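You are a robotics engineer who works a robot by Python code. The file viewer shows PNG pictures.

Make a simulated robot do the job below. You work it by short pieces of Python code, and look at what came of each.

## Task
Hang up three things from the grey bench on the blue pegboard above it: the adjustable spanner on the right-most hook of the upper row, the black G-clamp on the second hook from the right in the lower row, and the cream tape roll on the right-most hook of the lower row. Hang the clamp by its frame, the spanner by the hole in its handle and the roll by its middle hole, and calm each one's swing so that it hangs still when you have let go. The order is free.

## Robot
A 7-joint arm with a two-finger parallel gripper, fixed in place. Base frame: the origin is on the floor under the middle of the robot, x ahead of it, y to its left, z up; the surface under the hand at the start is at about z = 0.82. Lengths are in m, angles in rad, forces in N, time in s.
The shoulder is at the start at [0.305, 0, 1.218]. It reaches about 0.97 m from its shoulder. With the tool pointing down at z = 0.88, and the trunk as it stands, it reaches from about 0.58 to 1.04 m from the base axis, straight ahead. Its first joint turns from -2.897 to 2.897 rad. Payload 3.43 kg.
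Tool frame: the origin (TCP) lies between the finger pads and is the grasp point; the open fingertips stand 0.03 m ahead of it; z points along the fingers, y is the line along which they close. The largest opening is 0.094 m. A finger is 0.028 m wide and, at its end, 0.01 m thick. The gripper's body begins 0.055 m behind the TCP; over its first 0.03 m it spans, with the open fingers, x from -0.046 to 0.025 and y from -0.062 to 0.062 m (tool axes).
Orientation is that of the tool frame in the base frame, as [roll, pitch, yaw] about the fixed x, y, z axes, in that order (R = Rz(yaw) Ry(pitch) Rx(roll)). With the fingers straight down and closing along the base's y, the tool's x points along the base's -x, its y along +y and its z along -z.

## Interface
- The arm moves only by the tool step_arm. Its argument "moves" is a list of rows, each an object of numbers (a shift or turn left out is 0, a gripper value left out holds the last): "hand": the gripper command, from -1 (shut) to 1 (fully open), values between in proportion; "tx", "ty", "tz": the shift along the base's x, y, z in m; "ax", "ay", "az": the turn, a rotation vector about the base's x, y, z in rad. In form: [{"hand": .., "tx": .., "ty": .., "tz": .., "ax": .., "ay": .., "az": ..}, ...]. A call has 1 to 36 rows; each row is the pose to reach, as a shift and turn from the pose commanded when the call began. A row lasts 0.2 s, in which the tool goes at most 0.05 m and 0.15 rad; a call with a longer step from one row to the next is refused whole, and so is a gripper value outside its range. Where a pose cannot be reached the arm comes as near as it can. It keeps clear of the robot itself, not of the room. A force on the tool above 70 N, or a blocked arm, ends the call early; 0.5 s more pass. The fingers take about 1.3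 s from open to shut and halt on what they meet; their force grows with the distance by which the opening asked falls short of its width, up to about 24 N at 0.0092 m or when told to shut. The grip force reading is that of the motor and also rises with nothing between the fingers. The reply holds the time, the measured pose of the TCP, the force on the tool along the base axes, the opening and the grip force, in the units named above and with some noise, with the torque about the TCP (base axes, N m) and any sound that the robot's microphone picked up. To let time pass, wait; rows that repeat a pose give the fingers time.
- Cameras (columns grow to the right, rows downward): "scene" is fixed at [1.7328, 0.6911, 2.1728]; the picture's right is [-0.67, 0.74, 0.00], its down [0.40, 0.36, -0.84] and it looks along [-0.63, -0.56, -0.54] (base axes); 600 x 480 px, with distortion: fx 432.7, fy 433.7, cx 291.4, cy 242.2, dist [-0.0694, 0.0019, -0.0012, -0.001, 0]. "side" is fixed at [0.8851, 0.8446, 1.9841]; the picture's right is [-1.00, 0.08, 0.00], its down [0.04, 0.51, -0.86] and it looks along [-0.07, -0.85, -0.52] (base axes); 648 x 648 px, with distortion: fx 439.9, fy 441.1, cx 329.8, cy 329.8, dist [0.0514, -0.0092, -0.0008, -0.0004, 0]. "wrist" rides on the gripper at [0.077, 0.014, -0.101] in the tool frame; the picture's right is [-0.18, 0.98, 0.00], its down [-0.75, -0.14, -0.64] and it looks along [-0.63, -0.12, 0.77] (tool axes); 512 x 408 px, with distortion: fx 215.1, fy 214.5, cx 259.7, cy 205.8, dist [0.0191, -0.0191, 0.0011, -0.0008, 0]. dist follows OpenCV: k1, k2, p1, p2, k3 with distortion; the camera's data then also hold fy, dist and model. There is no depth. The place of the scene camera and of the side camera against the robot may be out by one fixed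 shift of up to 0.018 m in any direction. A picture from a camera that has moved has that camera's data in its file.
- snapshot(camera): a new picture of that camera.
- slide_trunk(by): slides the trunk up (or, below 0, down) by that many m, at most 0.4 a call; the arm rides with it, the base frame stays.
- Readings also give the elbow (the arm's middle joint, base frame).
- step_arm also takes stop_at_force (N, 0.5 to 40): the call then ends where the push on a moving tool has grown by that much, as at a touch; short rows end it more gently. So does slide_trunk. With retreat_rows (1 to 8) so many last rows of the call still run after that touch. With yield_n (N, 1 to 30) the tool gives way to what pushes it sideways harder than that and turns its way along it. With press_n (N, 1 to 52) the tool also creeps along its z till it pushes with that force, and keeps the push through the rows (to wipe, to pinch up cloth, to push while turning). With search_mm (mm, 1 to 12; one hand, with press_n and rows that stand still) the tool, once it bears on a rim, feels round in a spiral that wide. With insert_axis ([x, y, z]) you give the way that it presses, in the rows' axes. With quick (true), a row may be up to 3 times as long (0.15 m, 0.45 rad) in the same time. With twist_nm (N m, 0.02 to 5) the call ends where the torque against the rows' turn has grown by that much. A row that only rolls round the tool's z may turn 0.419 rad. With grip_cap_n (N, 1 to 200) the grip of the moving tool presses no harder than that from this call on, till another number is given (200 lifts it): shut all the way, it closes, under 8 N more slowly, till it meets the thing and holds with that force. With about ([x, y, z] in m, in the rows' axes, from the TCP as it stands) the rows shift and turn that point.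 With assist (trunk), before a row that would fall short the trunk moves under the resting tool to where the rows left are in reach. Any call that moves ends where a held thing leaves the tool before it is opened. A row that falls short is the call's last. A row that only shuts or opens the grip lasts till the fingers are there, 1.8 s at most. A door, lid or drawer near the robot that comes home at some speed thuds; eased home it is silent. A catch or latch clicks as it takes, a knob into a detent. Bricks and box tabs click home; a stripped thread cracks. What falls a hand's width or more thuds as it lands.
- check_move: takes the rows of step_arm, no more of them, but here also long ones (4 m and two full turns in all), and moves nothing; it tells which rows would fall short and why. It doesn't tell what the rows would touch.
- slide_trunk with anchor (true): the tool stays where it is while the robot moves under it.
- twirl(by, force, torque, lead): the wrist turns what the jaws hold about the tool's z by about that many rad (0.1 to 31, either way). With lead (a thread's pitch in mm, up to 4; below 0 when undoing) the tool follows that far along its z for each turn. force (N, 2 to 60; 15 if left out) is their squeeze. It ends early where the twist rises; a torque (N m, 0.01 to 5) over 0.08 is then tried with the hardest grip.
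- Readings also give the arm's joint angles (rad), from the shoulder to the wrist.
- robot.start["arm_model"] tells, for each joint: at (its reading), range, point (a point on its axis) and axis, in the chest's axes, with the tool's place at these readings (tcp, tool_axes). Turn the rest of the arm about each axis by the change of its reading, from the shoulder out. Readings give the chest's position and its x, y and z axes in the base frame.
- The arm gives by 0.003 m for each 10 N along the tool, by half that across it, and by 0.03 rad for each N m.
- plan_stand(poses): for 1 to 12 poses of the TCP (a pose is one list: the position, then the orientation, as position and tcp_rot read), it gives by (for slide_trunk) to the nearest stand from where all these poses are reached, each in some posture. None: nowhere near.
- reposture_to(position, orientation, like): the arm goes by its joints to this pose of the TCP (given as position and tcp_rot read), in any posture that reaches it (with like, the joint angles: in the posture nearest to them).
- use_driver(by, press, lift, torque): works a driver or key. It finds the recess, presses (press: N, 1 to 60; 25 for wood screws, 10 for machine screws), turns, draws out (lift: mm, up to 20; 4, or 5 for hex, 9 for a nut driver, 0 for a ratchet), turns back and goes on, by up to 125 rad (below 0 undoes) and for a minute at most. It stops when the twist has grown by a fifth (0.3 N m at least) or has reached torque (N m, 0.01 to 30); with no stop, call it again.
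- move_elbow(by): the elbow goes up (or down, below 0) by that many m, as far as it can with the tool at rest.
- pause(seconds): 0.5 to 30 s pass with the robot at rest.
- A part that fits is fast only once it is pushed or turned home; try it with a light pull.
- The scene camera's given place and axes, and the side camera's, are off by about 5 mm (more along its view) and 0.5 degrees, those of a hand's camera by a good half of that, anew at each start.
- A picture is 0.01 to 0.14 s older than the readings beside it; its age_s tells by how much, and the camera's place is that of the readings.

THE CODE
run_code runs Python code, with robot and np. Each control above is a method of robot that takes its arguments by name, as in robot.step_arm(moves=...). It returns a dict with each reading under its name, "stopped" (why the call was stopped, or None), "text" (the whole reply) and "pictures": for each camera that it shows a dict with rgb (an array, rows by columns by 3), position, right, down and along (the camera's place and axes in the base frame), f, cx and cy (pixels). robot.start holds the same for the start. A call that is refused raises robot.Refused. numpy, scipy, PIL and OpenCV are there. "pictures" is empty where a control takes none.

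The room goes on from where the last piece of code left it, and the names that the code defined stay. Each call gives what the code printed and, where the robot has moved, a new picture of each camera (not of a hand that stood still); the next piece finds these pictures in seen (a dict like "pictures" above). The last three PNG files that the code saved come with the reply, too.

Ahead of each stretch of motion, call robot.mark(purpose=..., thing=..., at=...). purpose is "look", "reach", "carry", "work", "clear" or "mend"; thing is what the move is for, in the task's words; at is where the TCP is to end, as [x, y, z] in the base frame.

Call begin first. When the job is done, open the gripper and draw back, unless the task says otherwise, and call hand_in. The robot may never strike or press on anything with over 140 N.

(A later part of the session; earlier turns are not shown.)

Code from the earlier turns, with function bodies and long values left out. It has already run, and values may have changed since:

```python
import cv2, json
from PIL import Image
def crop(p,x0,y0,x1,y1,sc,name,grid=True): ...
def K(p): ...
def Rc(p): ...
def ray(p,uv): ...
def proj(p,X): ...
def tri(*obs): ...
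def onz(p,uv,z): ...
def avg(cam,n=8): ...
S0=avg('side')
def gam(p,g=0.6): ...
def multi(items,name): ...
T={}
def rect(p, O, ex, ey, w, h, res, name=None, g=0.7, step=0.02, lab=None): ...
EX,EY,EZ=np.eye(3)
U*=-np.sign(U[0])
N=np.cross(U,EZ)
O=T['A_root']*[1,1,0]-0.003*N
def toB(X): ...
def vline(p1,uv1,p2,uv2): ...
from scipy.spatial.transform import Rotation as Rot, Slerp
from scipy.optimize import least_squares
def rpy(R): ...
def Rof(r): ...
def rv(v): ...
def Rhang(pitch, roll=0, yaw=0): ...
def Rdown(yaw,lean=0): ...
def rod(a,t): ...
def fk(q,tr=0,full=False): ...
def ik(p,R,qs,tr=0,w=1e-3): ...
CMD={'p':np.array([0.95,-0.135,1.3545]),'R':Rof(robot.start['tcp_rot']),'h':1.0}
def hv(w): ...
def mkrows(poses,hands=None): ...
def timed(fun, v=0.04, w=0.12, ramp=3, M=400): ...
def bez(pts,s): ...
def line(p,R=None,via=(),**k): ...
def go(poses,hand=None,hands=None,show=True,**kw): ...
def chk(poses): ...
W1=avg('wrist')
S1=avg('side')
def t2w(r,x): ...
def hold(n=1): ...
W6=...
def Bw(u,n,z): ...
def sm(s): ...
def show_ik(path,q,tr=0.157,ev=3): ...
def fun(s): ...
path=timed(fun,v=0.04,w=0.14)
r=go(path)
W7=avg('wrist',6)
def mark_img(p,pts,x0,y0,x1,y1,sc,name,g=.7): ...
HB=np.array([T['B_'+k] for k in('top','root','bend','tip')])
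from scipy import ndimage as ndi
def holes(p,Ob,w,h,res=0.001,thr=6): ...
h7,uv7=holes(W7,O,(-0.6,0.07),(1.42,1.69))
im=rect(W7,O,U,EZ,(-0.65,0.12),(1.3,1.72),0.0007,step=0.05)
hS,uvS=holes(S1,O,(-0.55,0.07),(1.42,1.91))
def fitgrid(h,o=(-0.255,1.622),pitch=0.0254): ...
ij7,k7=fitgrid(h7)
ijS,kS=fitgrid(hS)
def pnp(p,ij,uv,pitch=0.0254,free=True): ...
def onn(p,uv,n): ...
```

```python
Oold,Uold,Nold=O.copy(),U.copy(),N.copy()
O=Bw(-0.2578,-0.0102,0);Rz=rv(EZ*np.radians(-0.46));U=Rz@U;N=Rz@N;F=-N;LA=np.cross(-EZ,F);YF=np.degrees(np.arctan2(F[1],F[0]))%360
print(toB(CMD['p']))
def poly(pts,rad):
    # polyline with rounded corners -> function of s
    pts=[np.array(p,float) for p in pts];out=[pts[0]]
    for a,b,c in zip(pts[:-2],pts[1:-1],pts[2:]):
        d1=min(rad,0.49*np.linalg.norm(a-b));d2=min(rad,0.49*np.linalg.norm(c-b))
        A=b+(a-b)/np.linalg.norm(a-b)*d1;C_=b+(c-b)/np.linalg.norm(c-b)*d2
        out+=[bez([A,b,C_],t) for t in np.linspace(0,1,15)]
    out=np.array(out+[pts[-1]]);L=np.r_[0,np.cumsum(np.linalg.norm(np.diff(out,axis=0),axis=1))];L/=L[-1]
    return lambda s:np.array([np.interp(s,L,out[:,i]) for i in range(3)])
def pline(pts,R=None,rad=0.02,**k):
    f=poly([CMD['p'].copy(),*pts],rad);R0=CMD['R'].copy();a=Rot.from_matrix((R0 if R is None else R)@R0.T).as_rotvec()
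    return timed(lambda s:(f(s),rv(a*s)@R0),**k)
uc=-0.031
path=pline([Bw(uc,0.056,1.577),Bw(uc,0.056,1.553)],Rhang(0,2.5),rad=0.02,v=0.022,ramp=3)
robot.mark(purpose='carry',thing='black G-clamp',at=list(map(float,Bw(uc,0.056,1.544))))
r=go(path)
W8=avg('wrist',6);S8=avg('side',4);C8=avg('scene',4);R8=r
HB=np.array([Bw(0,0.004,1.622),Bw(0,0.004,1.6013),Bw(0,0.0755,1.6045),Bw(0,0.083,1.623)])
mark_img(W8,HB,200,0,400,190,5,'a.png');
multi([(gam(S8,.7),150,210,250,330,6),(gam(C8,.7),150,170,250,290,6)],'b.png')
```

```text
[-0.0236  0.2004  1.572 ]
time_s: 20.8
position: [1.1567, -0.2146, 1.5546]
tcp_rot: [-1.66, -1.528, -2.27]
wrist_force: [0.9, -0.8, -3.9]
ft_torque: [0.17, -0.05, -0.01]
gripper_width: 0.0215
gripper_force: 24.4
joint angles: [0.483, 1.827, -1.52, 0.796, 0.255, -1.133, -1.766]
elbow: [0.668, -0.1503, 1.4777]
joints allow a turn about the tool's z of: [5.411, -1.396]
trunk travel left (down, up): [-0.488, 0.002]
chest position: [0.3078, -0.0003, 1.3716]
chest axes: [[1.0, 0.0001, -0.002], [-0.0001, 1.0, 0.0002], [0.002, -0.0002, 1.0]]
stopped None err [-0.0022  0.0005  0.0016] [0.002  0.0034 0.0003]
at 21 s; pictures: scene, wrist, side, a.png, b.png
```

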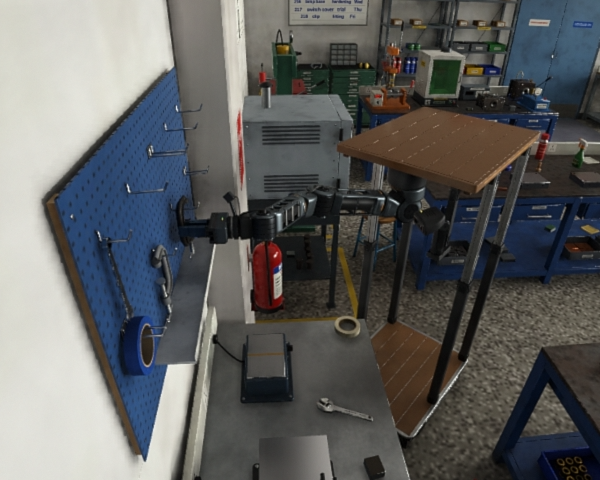

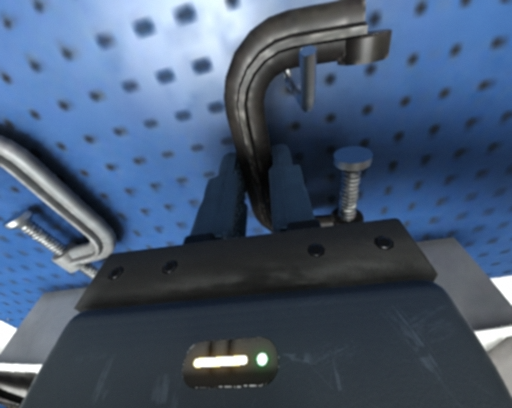

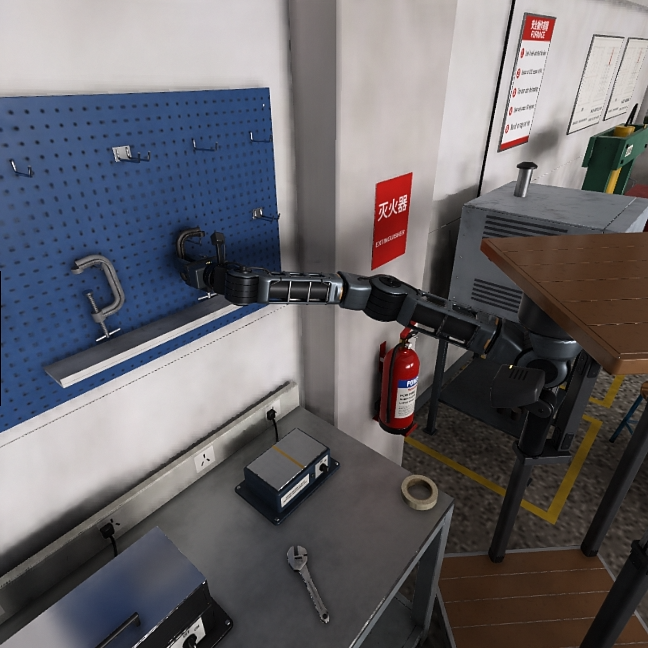

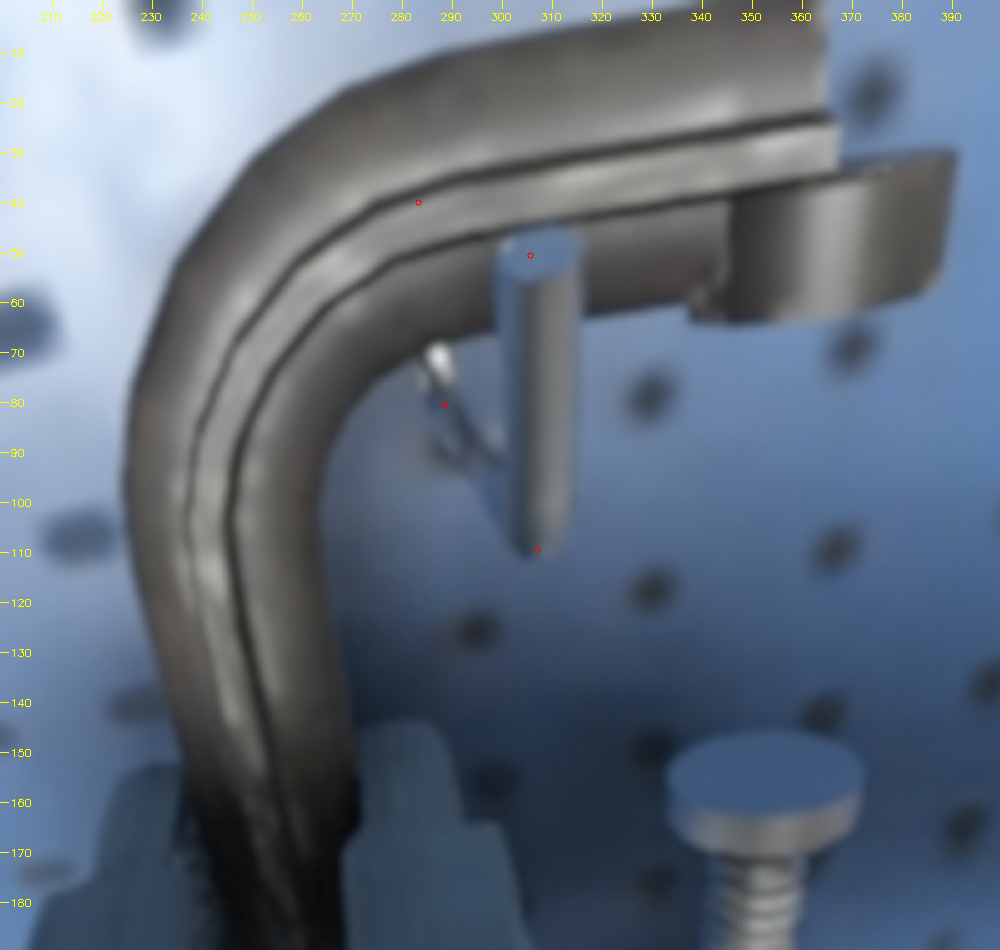

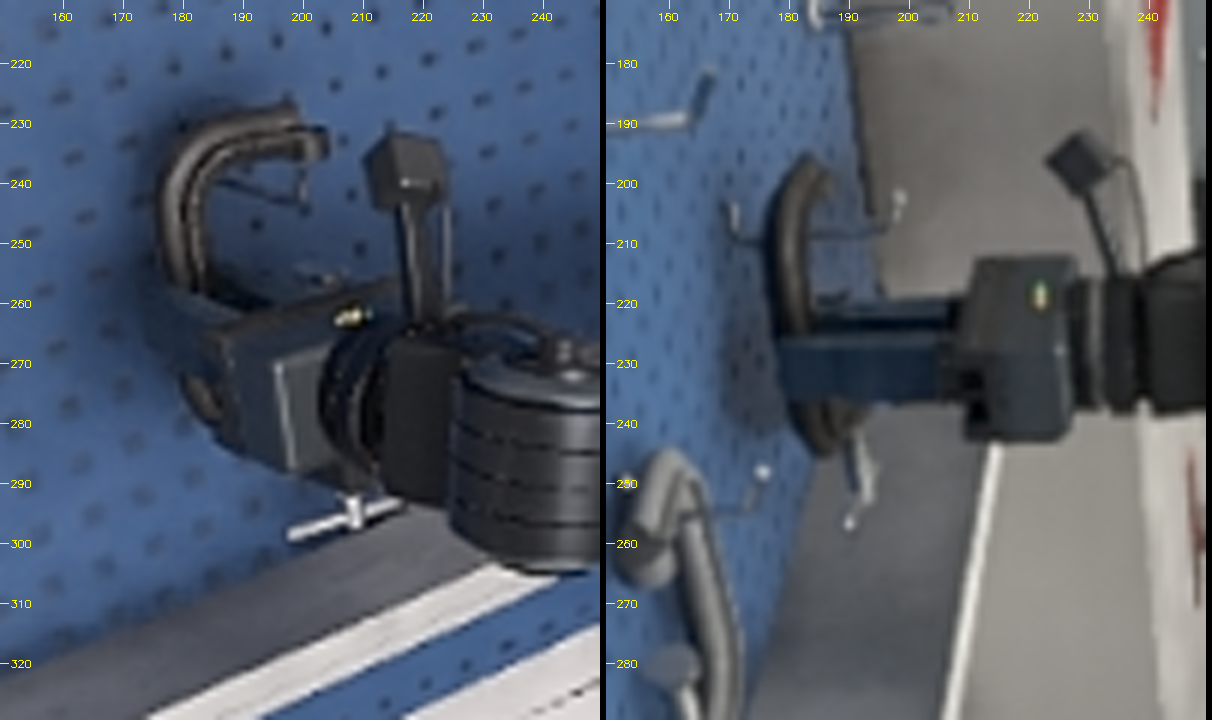

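```python
def down(ds,dirn=-EZ): return [(CMD['p']+dirn*d,CMD['R'].copy()) for d in np.cumsum(ds)]
r=go(down([0.002,0.002,0.0015]+[0.0008]*11),stop_at_force=2.5)
print(toB(r['position']))
W9=avg('wrist',3)
mark_img(W9,HB,200,0,400,190,4,'a.png');
```

```text
time_s: 22.4
position: [1.1573, -0.2147, 1.5502]
tcp_rot: [-1.657, -1.531, -2.275]
wrist_force: [0.6, 0.0, -4.1]
ft_torque: [0.16, -0.02, 0.0]
gripper_width: 0.0215
gripper_force: 24.0
joint angles: [0.485, 1.82, -1.522, 0.799, 0.248, -1.134, -1.759]
elbow: [0.6665, -0.148, 1.4722]
joints allow a turn about the tool's z of: [5.411, -1.396]
trunk travel left (down, up): [-0.488, 0.002]
chest position: [0.3078, -0.0003, 1.3716]
chest axes: [[1.0, 0.0, -0.002], [0.0, 1.0, 0.0002], [0.002, -0.0002, 1.0]]
stopped in row 6: the force on the tool changed by as much as was asked; the commanded pose now lies on the row's line, as far along as the tool got
stopped stopped in row 6: the force on the tool changed by as much as was asked; the commanded pose now lies on the row's line, as far along as the tool got err [-0.0016  0.0004  0.0115] [-0.0004  0.0052 -0.0017]
[-0.0301  0.0574  1.5502]
at 22 s; pictures: scene, wrist, side, a.png
```

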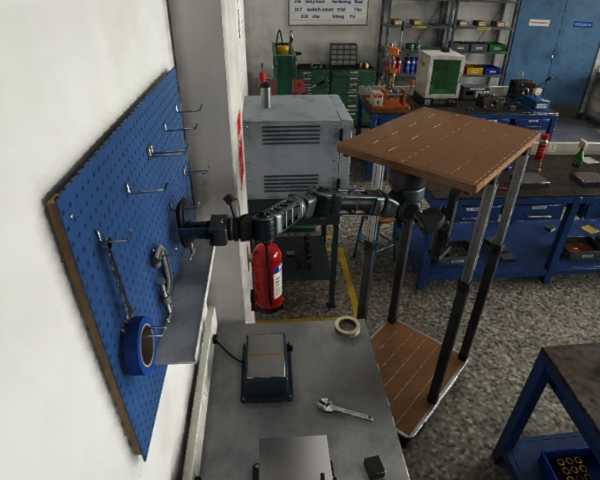

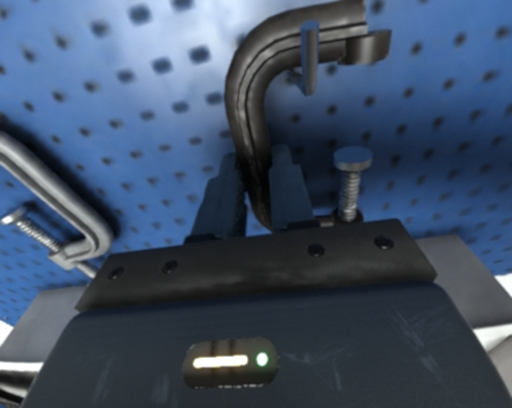

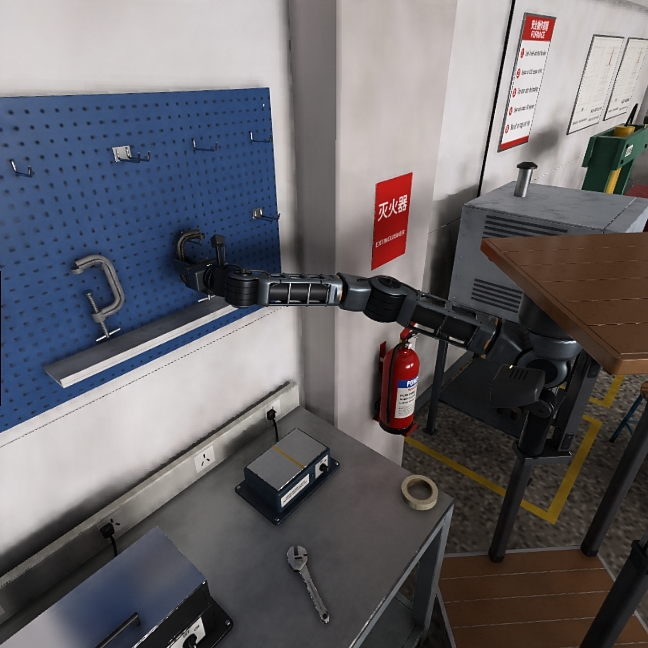

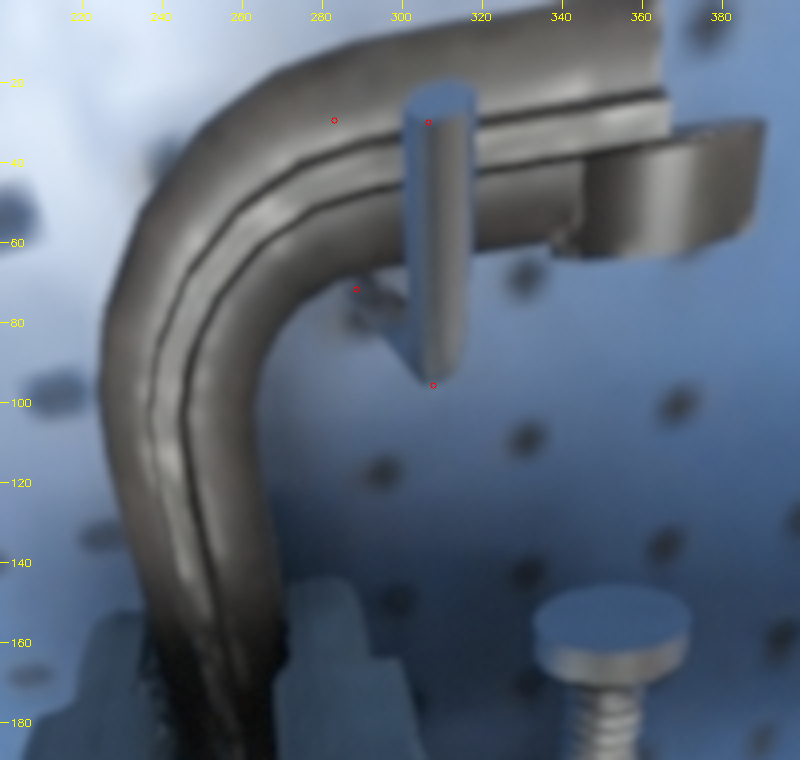

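```python
CMD['p']=Bw(uc,0.056,1.5486);CMD['R']=Rhang(0,2.5)
r=go(down([0.001,0.0011,0,0,0]))
print(toB(r['position']))
W9=avg('wrist',3)
mark_img(W9,HB,200,0,400,190,4,'a.png');
```

```text
time_s: 23.5
position: [1.1573, -0.2147, 1.5499]
tcp_rot: [-1.515, -1.536, -2.417]
wrist_force: [-0.2, -0.2, 1.9]
mean force: [0.28, -0.16, 1.44]
ft_torque: [-0.07, -0.02, 0.0]
gripper_width: 0.0215
gripper_force: 23.4
joint angles: [0.485, 1.819, -1.525, 0.801, 0.241, -1.133, -1.758]
elbow: [0.6678, -0.1492, 1.4734]
joints allow a turn about the tool's z of: [5.411, -1.396]
trunk travel left (down, up): [-0.488, 0.002]
chest position: [0.3075, -0.0002, 1.3718]
chest axes: [[1.0, 0.0, -0.0017], [0.0, 1.0, 0.0002], [0.0017, -0.0002, 1.0]]
stopped None err [-0.0016  0.0004  0.0034] [-0.0076  0.0049 -0.0019]
[-0.0301  0.0574  1.5499]
at 24 s; pictures: scene, wrist, side, a.png
```

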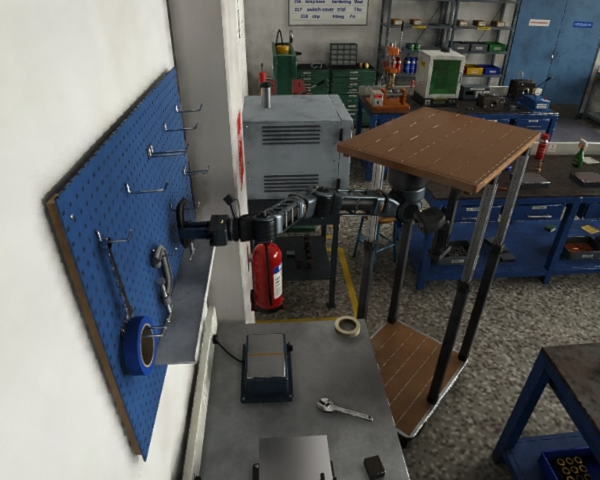

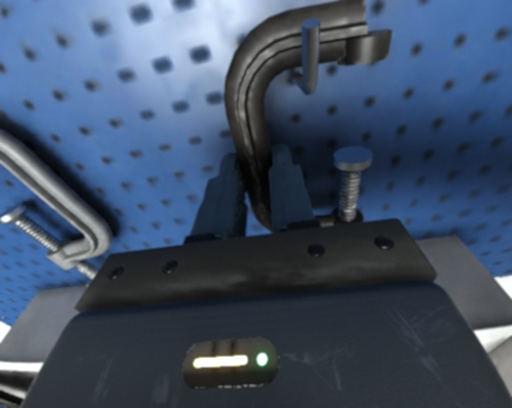

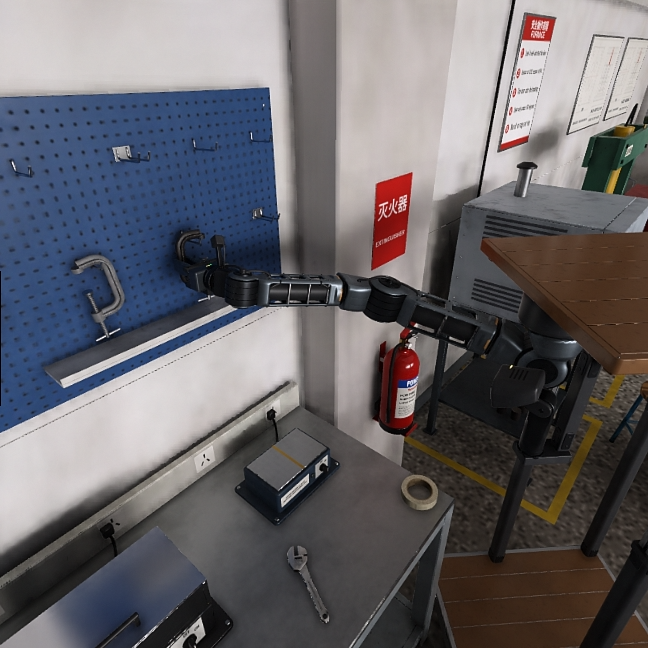

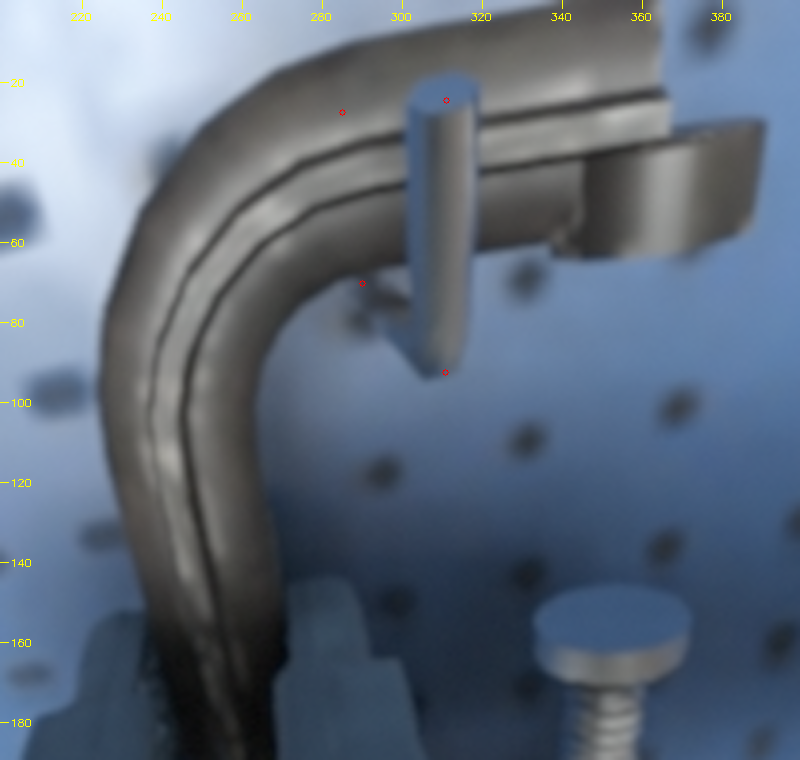

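```python
robot.mark(purpose='clear',thing='black G-clamp',at=list(map(float,Bw(uc,0.17,1.546))))
r=go(hold(6),hands=[hv(w) for w in(0.019,0.0225,0.026,0.026,0.026,0.030)])
W10=avg('wrist',2)
mark_img(W10,HB,200,0,400,240,3.5,'a.png');
```

```text
time_s: 26.4
position: [1.1587, -0.2156, 1.5491]
tcp_rot: [-1.565, -1.53, -2.364]
wrist_force: [0.7, 0.3, -0.5]
mean force: [-0.01, 0.06, -0.89]
ft_torque: [0.01, -0.02, -0.02]
gripper_width: 0.0296
gripper_force: 0.1
joint angles: [0.483, 1.817, -1.522, 0.794, 0.243, -1.129, -1.758]
elbow: [0.6661, -0.1444, 1.4734]
joints allow a turn about the tool's z of: [5.411, -1.396]
trunk travel left (down, up): [-0.488, 0.002]
chest position: [0.3076, -0.0002, 1.3717]
chest axes: [[1.0, 0.0, -0.0018], [0.0, 1.0, 0.0002], [0.0018, -0.0002, 1.0]]
stopped None err [-0.0002 -0.0005  0.0026] [-0.0022  0.0018  0.0012]
at 26 s; pictures: scene, wrist, side, a.png
```

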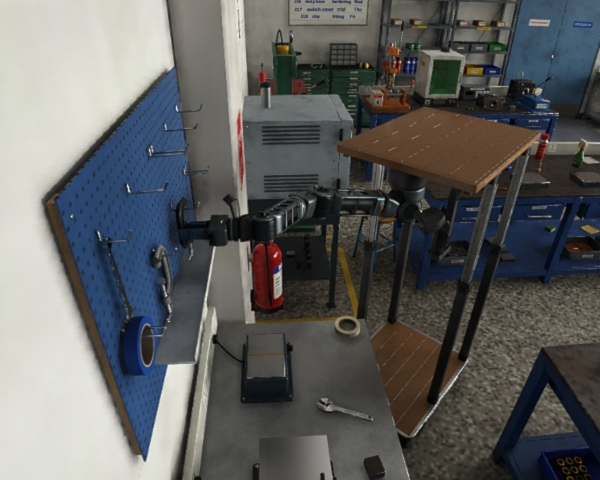

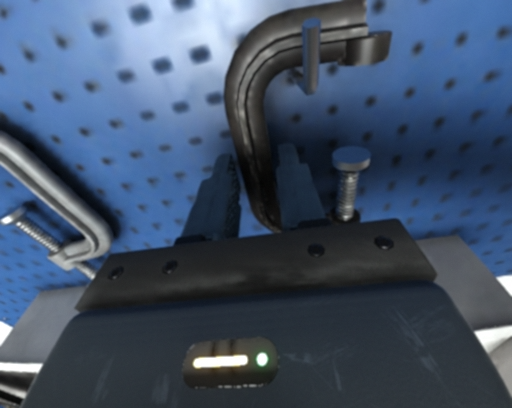

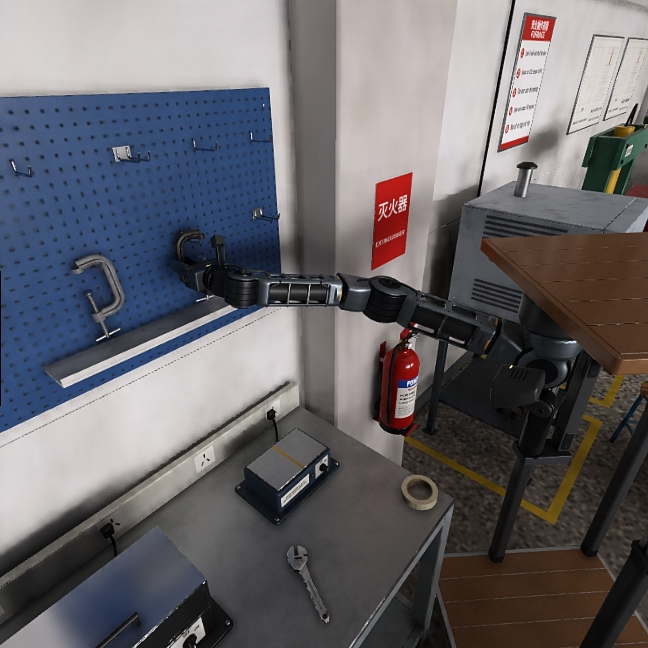

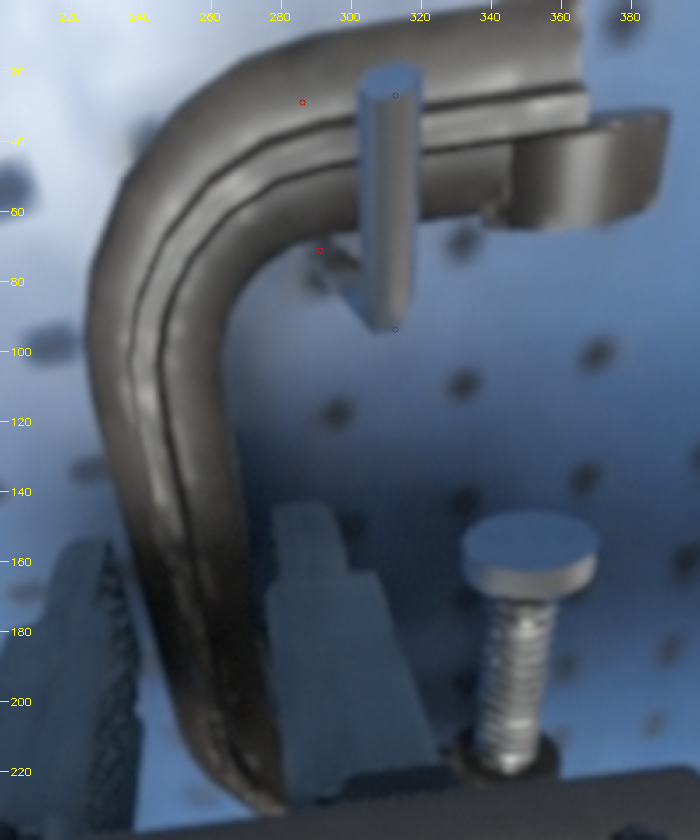

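```python
def mkrows(poses,hands=None):
    rows=[];prev=np.zeros(3)
    for i,(p,R) in enumerate(poses):
        d=p-CMD['p'];a=Rot.from_matrix(R@CMD['R'].T).as_rotvec();n=np.linalg.norm(a)
        if n>1:
            b=a*(1-2*np.pi/n)
            if np.linalg.norm(b-prev)<np.linalg.norm(a-prev):a=b
        prev=a
        row=dict(tx=float(d[0]),ty=float(d[1]),tz=float(d[2]),ax=float(a[0]),ay=float(a[1]),az=float(a[2]))
        if hands is not None: row['hand']=float(hands[i])
        rows.append(row)
    return rows
r=go(line(Bw(uc,0.17,1.5465),v=0.028,ramp=3),hand=hv(0.044))
W11=avg('wrist',3);S11=avg('side',4);C11=avg('scene',4);R11=r
p0=CMD['p'].copy();LEAN=20
su=np.array([np.cos(np.radians(114)),np.sin(np.radians(114)),0])
p1=np.array([0.851,0.267,0.96])-su*0.115
def fun(s): return bez([p0,Bw(uc-0.01,0.33,1.47),p1+[0,-0.03,0.15],p1],s), rv(LA*np.pi/2*(1-s))@Rdown(YF-2.5+(114-YF+2.5)*s,LEAN*s)
print(Rot.from_matrix(fun(0)[1]@CMD['R'].T).magnitude())
path=timed(fun,v=0.045,w=0.145)
chk(path);show_ik(path,np.array(r['joint angles']))
multi([(gam(S11,.7),150,210,250,330,6),(gam(C11,.7),150,170,250,290,6)],'b.png')
```

```text
time_s: 28.3
position: [1.0765, -0.1339, 1.5462]
tcp_rot: [-1.553, -1.526, -2.38]
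wrist_force: [0.5, -0.4, -0.6]
ft_torque: [-0.01, -0.01, -0.01]
gripper_width: 0.0438
gripper_force: 0.0
joint angles: [0.621, 1.841, -1.477, 1.319, 0.248, -1.52, -1.681]
elbow: [0.6415, -0.1945, 1.4825]
joints allow a turn about the tool's z of: [5.76, -1.047]
trunk travel left (down, up): [-0.488, 0.002]
chest position: [0.3075, -0.0002, 1.3717]
chest axes: [[1.0, 0.0, -0.0017], [0.0, 1.0, 0.0001], [0.0017, -0.0001, 1.0]]
stopped None err [-0.002   0.0003 -0.0003] [ 0.0002 -0.0014 -0.0028]
6.198067133564127e-16
30 every row is in reach
0 [-0.0313  0.1746  1.5442] [ 0.61  1.83 -1.47  1.32  0.25 -1.52 -1.65] 0.0 [0.3178 0.4347 1.4813]
3 [-0.0349  0.2161  1.5169] [ 0.6   1.75 -1.36  1.42  0.25 -1.69 -1.41] 0.0 [0.3111 0.4301 1.4544]
6 [-0.042   0.2699  1.4644] [ 0.53  1.61 -1.24  1.52  0.22 -1.91 -1.07] 0.0 [0.2855 0.4313 1.4044]
9 [-0.051   0.3206  1.3985] [ 0.51  1.69 -1.41  1.56  0.56 -2.01 -0.41] 0.0 [0.2758 0.4378 1.4298]
12 [-0.0611  0.3671  1.3242] [ 0.46  1.7  -1.52  1.56  0.86 -2.01  0.17] 0.0 [0.2575 0.4455 1.429 ]
15 [-0.0719  0.4084  1.2458] [ 0.42  1.57 -1.49  1.53  0.99 -2.01  0.61] 0.0 [0.241  0.4494 1.3785]
18 [-0.0827  0.4436  1.1676] [ 0.39  1.38 -1.39  1.48  1.03 -1.98  0.97] 0.0 [0.2343 0.4594 1.307 ]
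21 [-0.093   0.4722  1.093 ] [ 0.38  1.21 -1.3   1.41  1.05 -1.9   1.28] 0.0 [0.2383 0.4766 1.2413]
24 [-0.1023  0.4933  1.0255] [ 0.38  1.05 -1.2   1.33  1.07 -1.77  1.54] 0.0 [0.2488 0.4988 1.1854]
27 [-0.1097  0.5055  0.9726] [ 0.38  0.92 -1.11  1.25  1.1  -1.65  1.75] 0.0 [0.2595 0.5208 1.1451]
29 [-0.1115  0.5075  0.96  ] [ 0.38  0.89 -1.09  1.22  1.11 -1.62  1.8 ] 0.0 [0.2621 0.5267 1.1361]
at 28 s; pictures: scene, wrist, side, b.png
```

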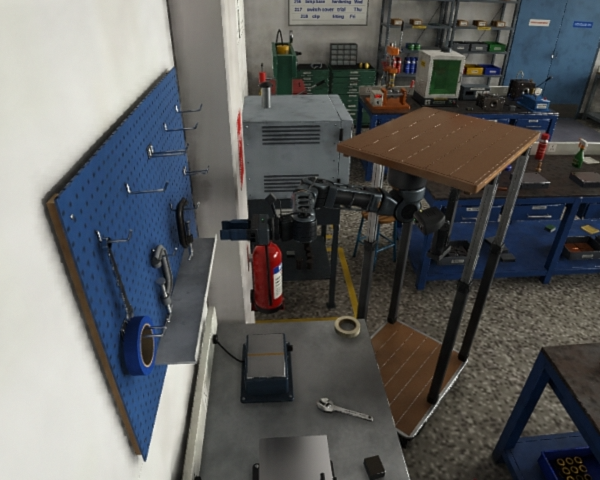

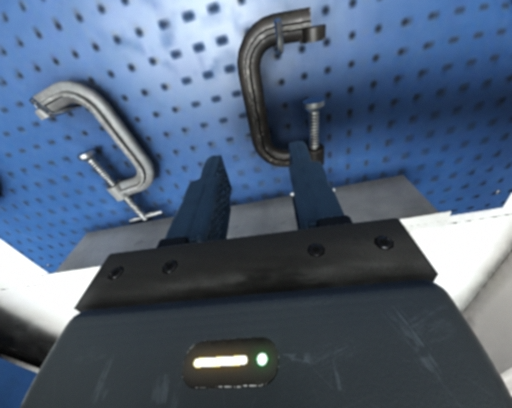

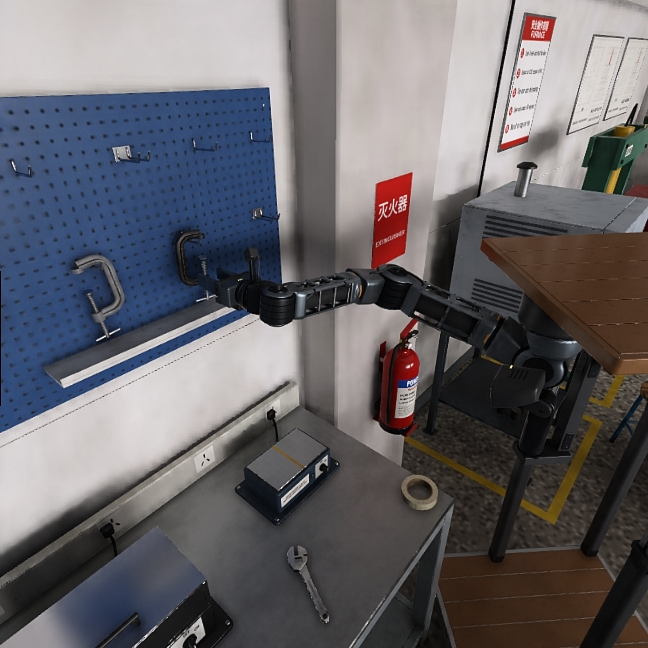

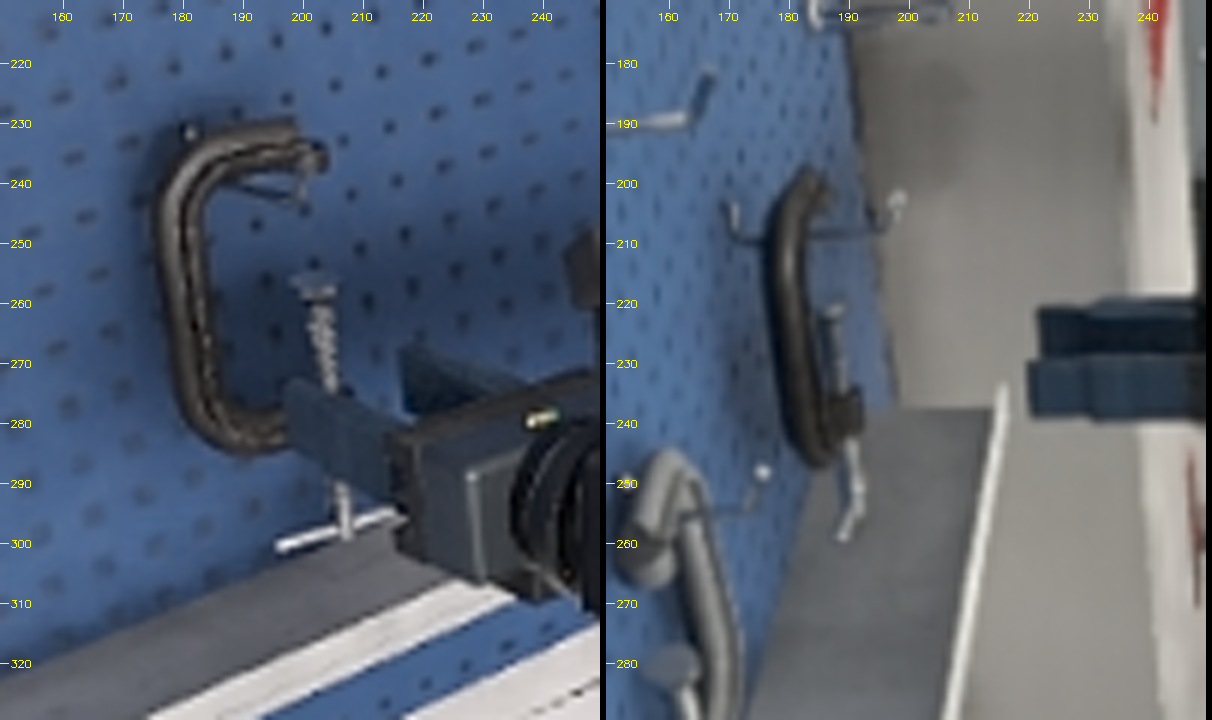

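```python
robot.mark(purpose='reach',thing='adjustable spanner',at=[0.89,0.18,0.854])
r=go(path,hand=hv(0.05))
W12=avg('wrist',6);S12=avg('side',4);C12=avg('scene',4);R12=r
sr=np.cross(su,EZ);Os=np.array([0.851,0.267,0.828])
crop(gam(W12,.9),150,0,370,260,4,'a.png')
ims=[rect(W,Os,sr,su,(-0.04,0.05),(-0.21,0.025),0.00025,step=0.01,g=.9) for W in(W12,W1,W6,S0)]
Image.fromarray(np.hstack(ims)).save('b.png')
```

```text
time_s: 34.7
position: [0.8951, 0.1626, 0.9622]
tcp_rot: [-3.141, -0.347, 1.989]
wrist_force: [0.8, -0.2, -0.3]
ft_torque: [-0.03, 0.03, -0.02]
gripper_width: 0.0495
gripper_force: 0.1
joint angles: [0.468, 1.159, -1.559, 1.257, 1.503, -1.333, 1.901]
elbow: [0.652, -0.1291, 1.2131]
joints allow a turn about the tool's z of: [1.047, -4.887]
trunk travel left (down, up): [-0.488, 0.002]
chest position: [0.3075, 0.0001, 1.3714]
chest axes: [[1.0, 0.0, -0.0017], [0.0, 1.0, -0.0001], [0.0017, 0.0001, 1.0]]
stopped None err [-0.0027  0.0007  0.0022] [-0.0021 -0.0003 -0.0005]
at 35 s; pictures: scene, wrist, side, a.png, b.png
```

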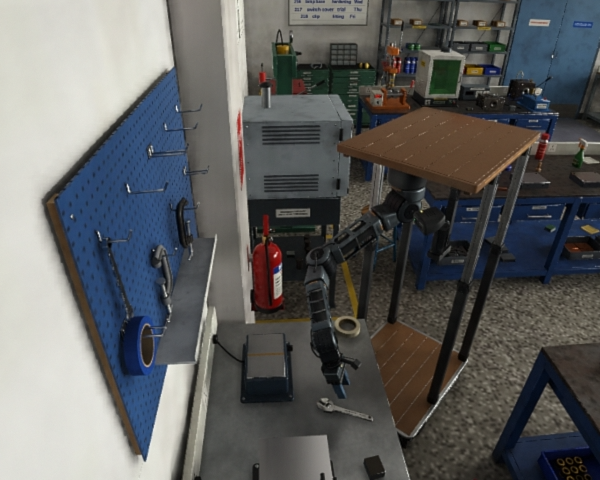

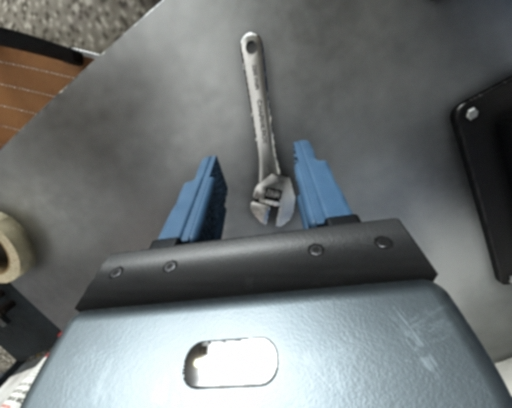

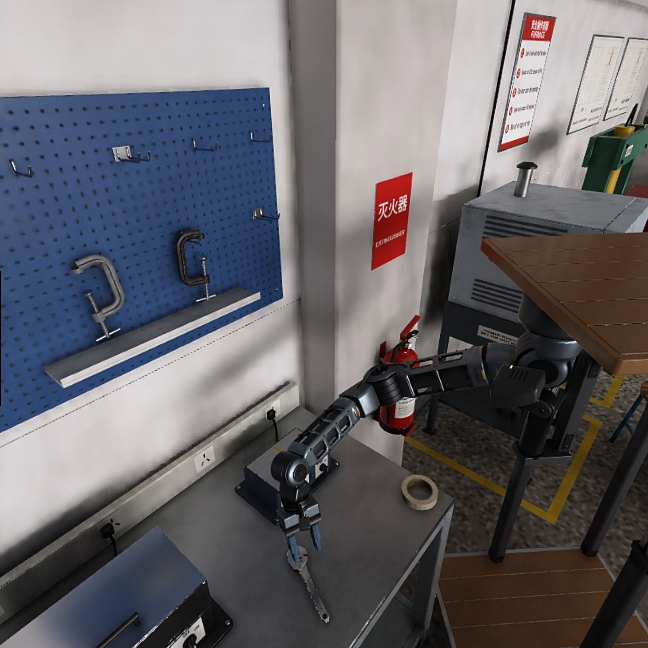

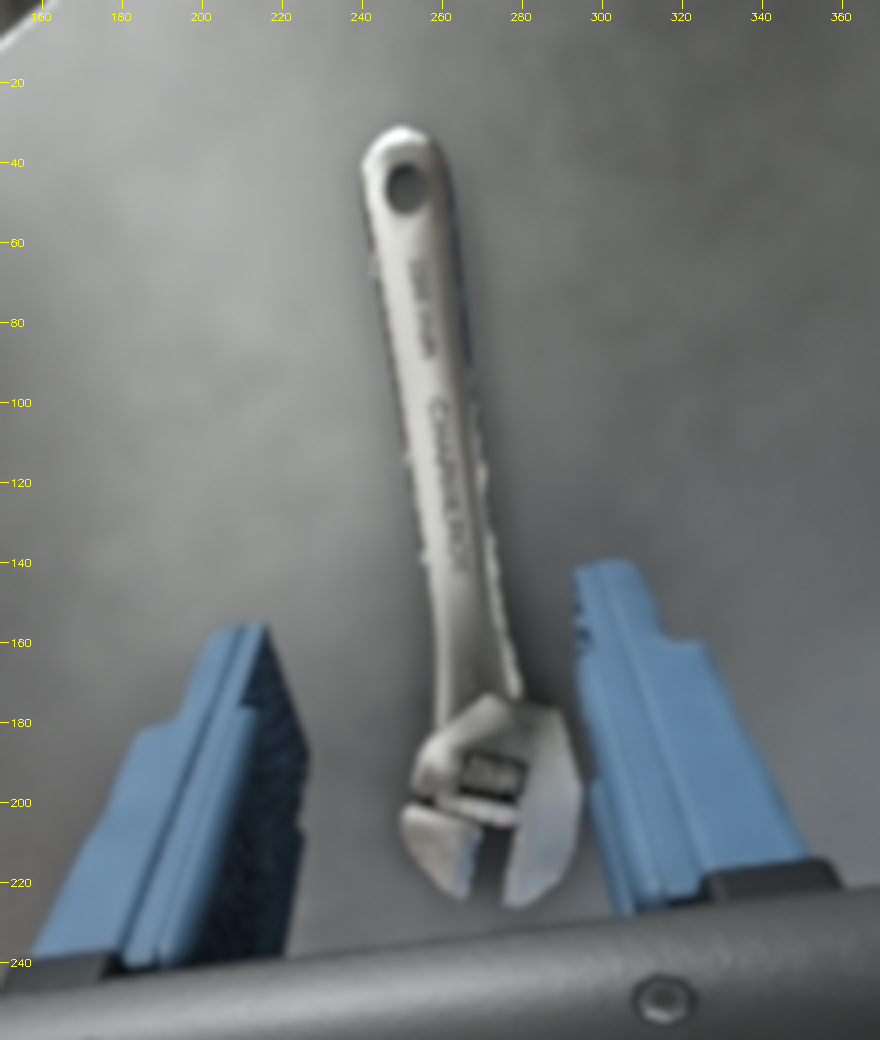

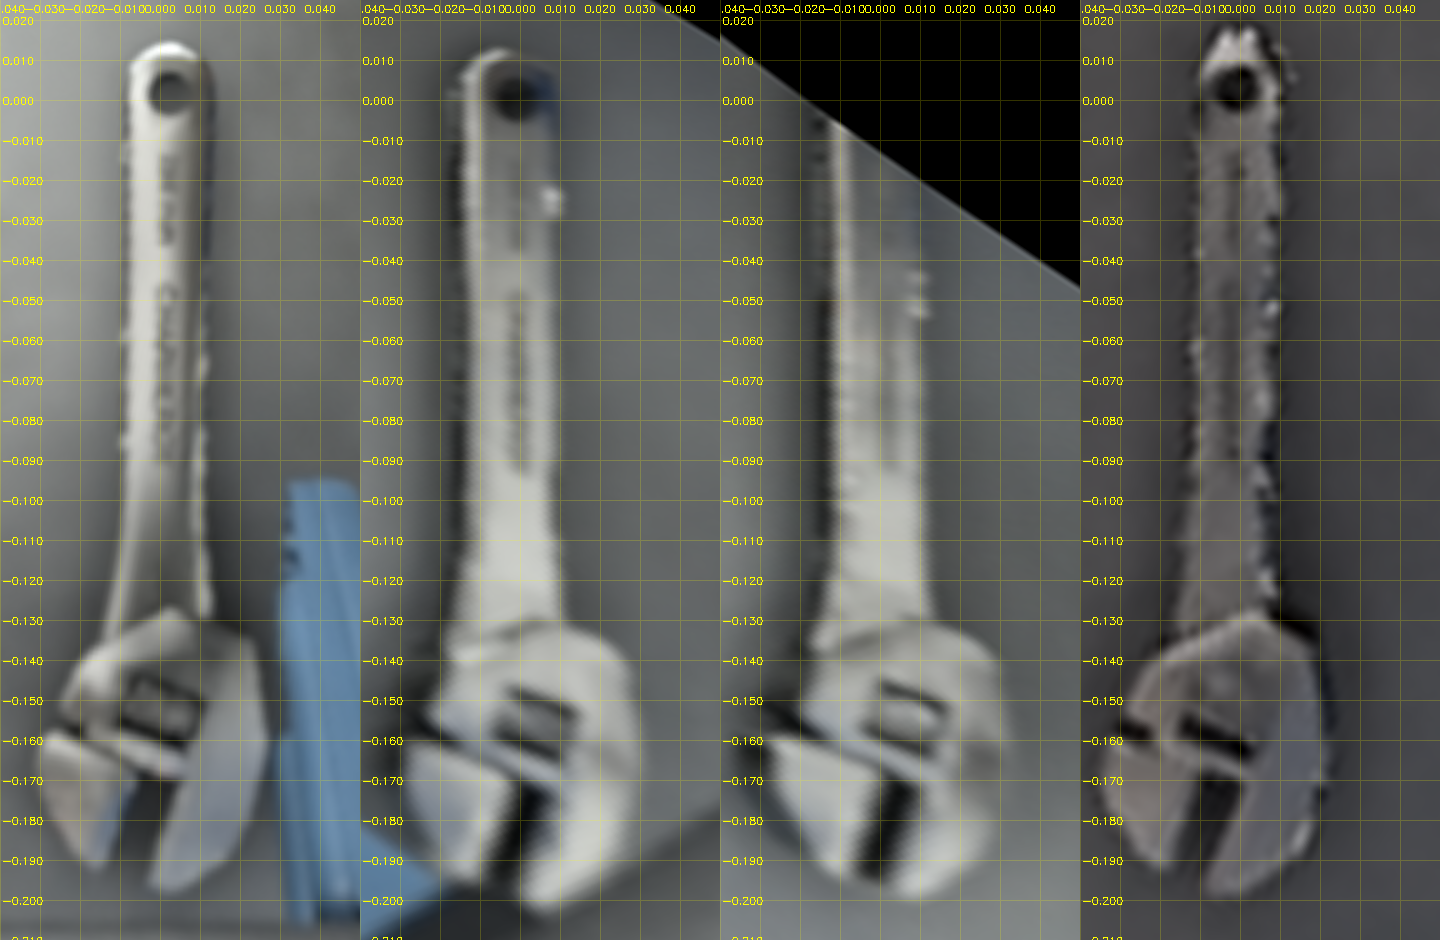

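```python
off=CMD['p']-np.array(r['position']);print(off)
Hs=Os+sr*0.0025+su*0.002
YS=113.15;su=np.array([np.cos(np.radians(YS)),np.sin(np.radians(YS)),0]);sr=np.cross(su,EZ)
G=Hs-su*0.096;G[2]=0.854
robot.mark(purpose='reach',thing='adjustable spanner',at=list(map(float,G)))
r=go(line(G+off+[0,0,0.016],Rdown(YS,LEAN),via=[G+off+[0,0,0.06]],v=0.03,ramp=2),hand=hv(0.042))
W13=avg('wrist',6);R13=r
crop(gam(W13,.9),150,0,370,260,4,'a.png')
ims=[rect(W,Hs,sr,su,(-0.04,0.05),(-0.21,0.025),0.00025,step=0.01,g=.9) for W in(W12,W13)]
Image.fromarray(np.hstack(ims)).save('b.png')
print((np.array(r['position'])-Hs)@np.array([sr,su,EZ]).T)
```

```text
[ 0.0027 -0.0007 -0.0022]
time_s: 37.1
position: [0.8904, 0.181, 0.8697]
tcp_rot: [3.14, -0.348, 1.979]
wrist_force: [0.4, 0.5, 0.1]
ft_torque: [0.0, 0.02, -0.03]
gripper_width: 0.0433
gripper_force: 0.1
joint angles: [0.375, 1.052, -1.592, 1.065, 1.464, -1.206, 1.81]
elbow: [0.6463, -0.093, 1.1753]
joints allow a turn about the tool's z of: [1.222, -4.712]
trunk travel left (down, up): [-0.488, 0.002]
chest position: [0.3074, 0.0002, 1.3712]
chest axes: [[1.0, 0.0, -0.0017], [0.0, 1.0, -0.0002], [0.0017, 0.0002, 1.0]]
stopped None err [-0.0025  0.0001  0.0019] [-0.0004 -0.0018  0.0036]
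[-0.0001 -0.0966  0.0417]
at 37 s; pictures: scene, wrist, side, a.png, b.png
```

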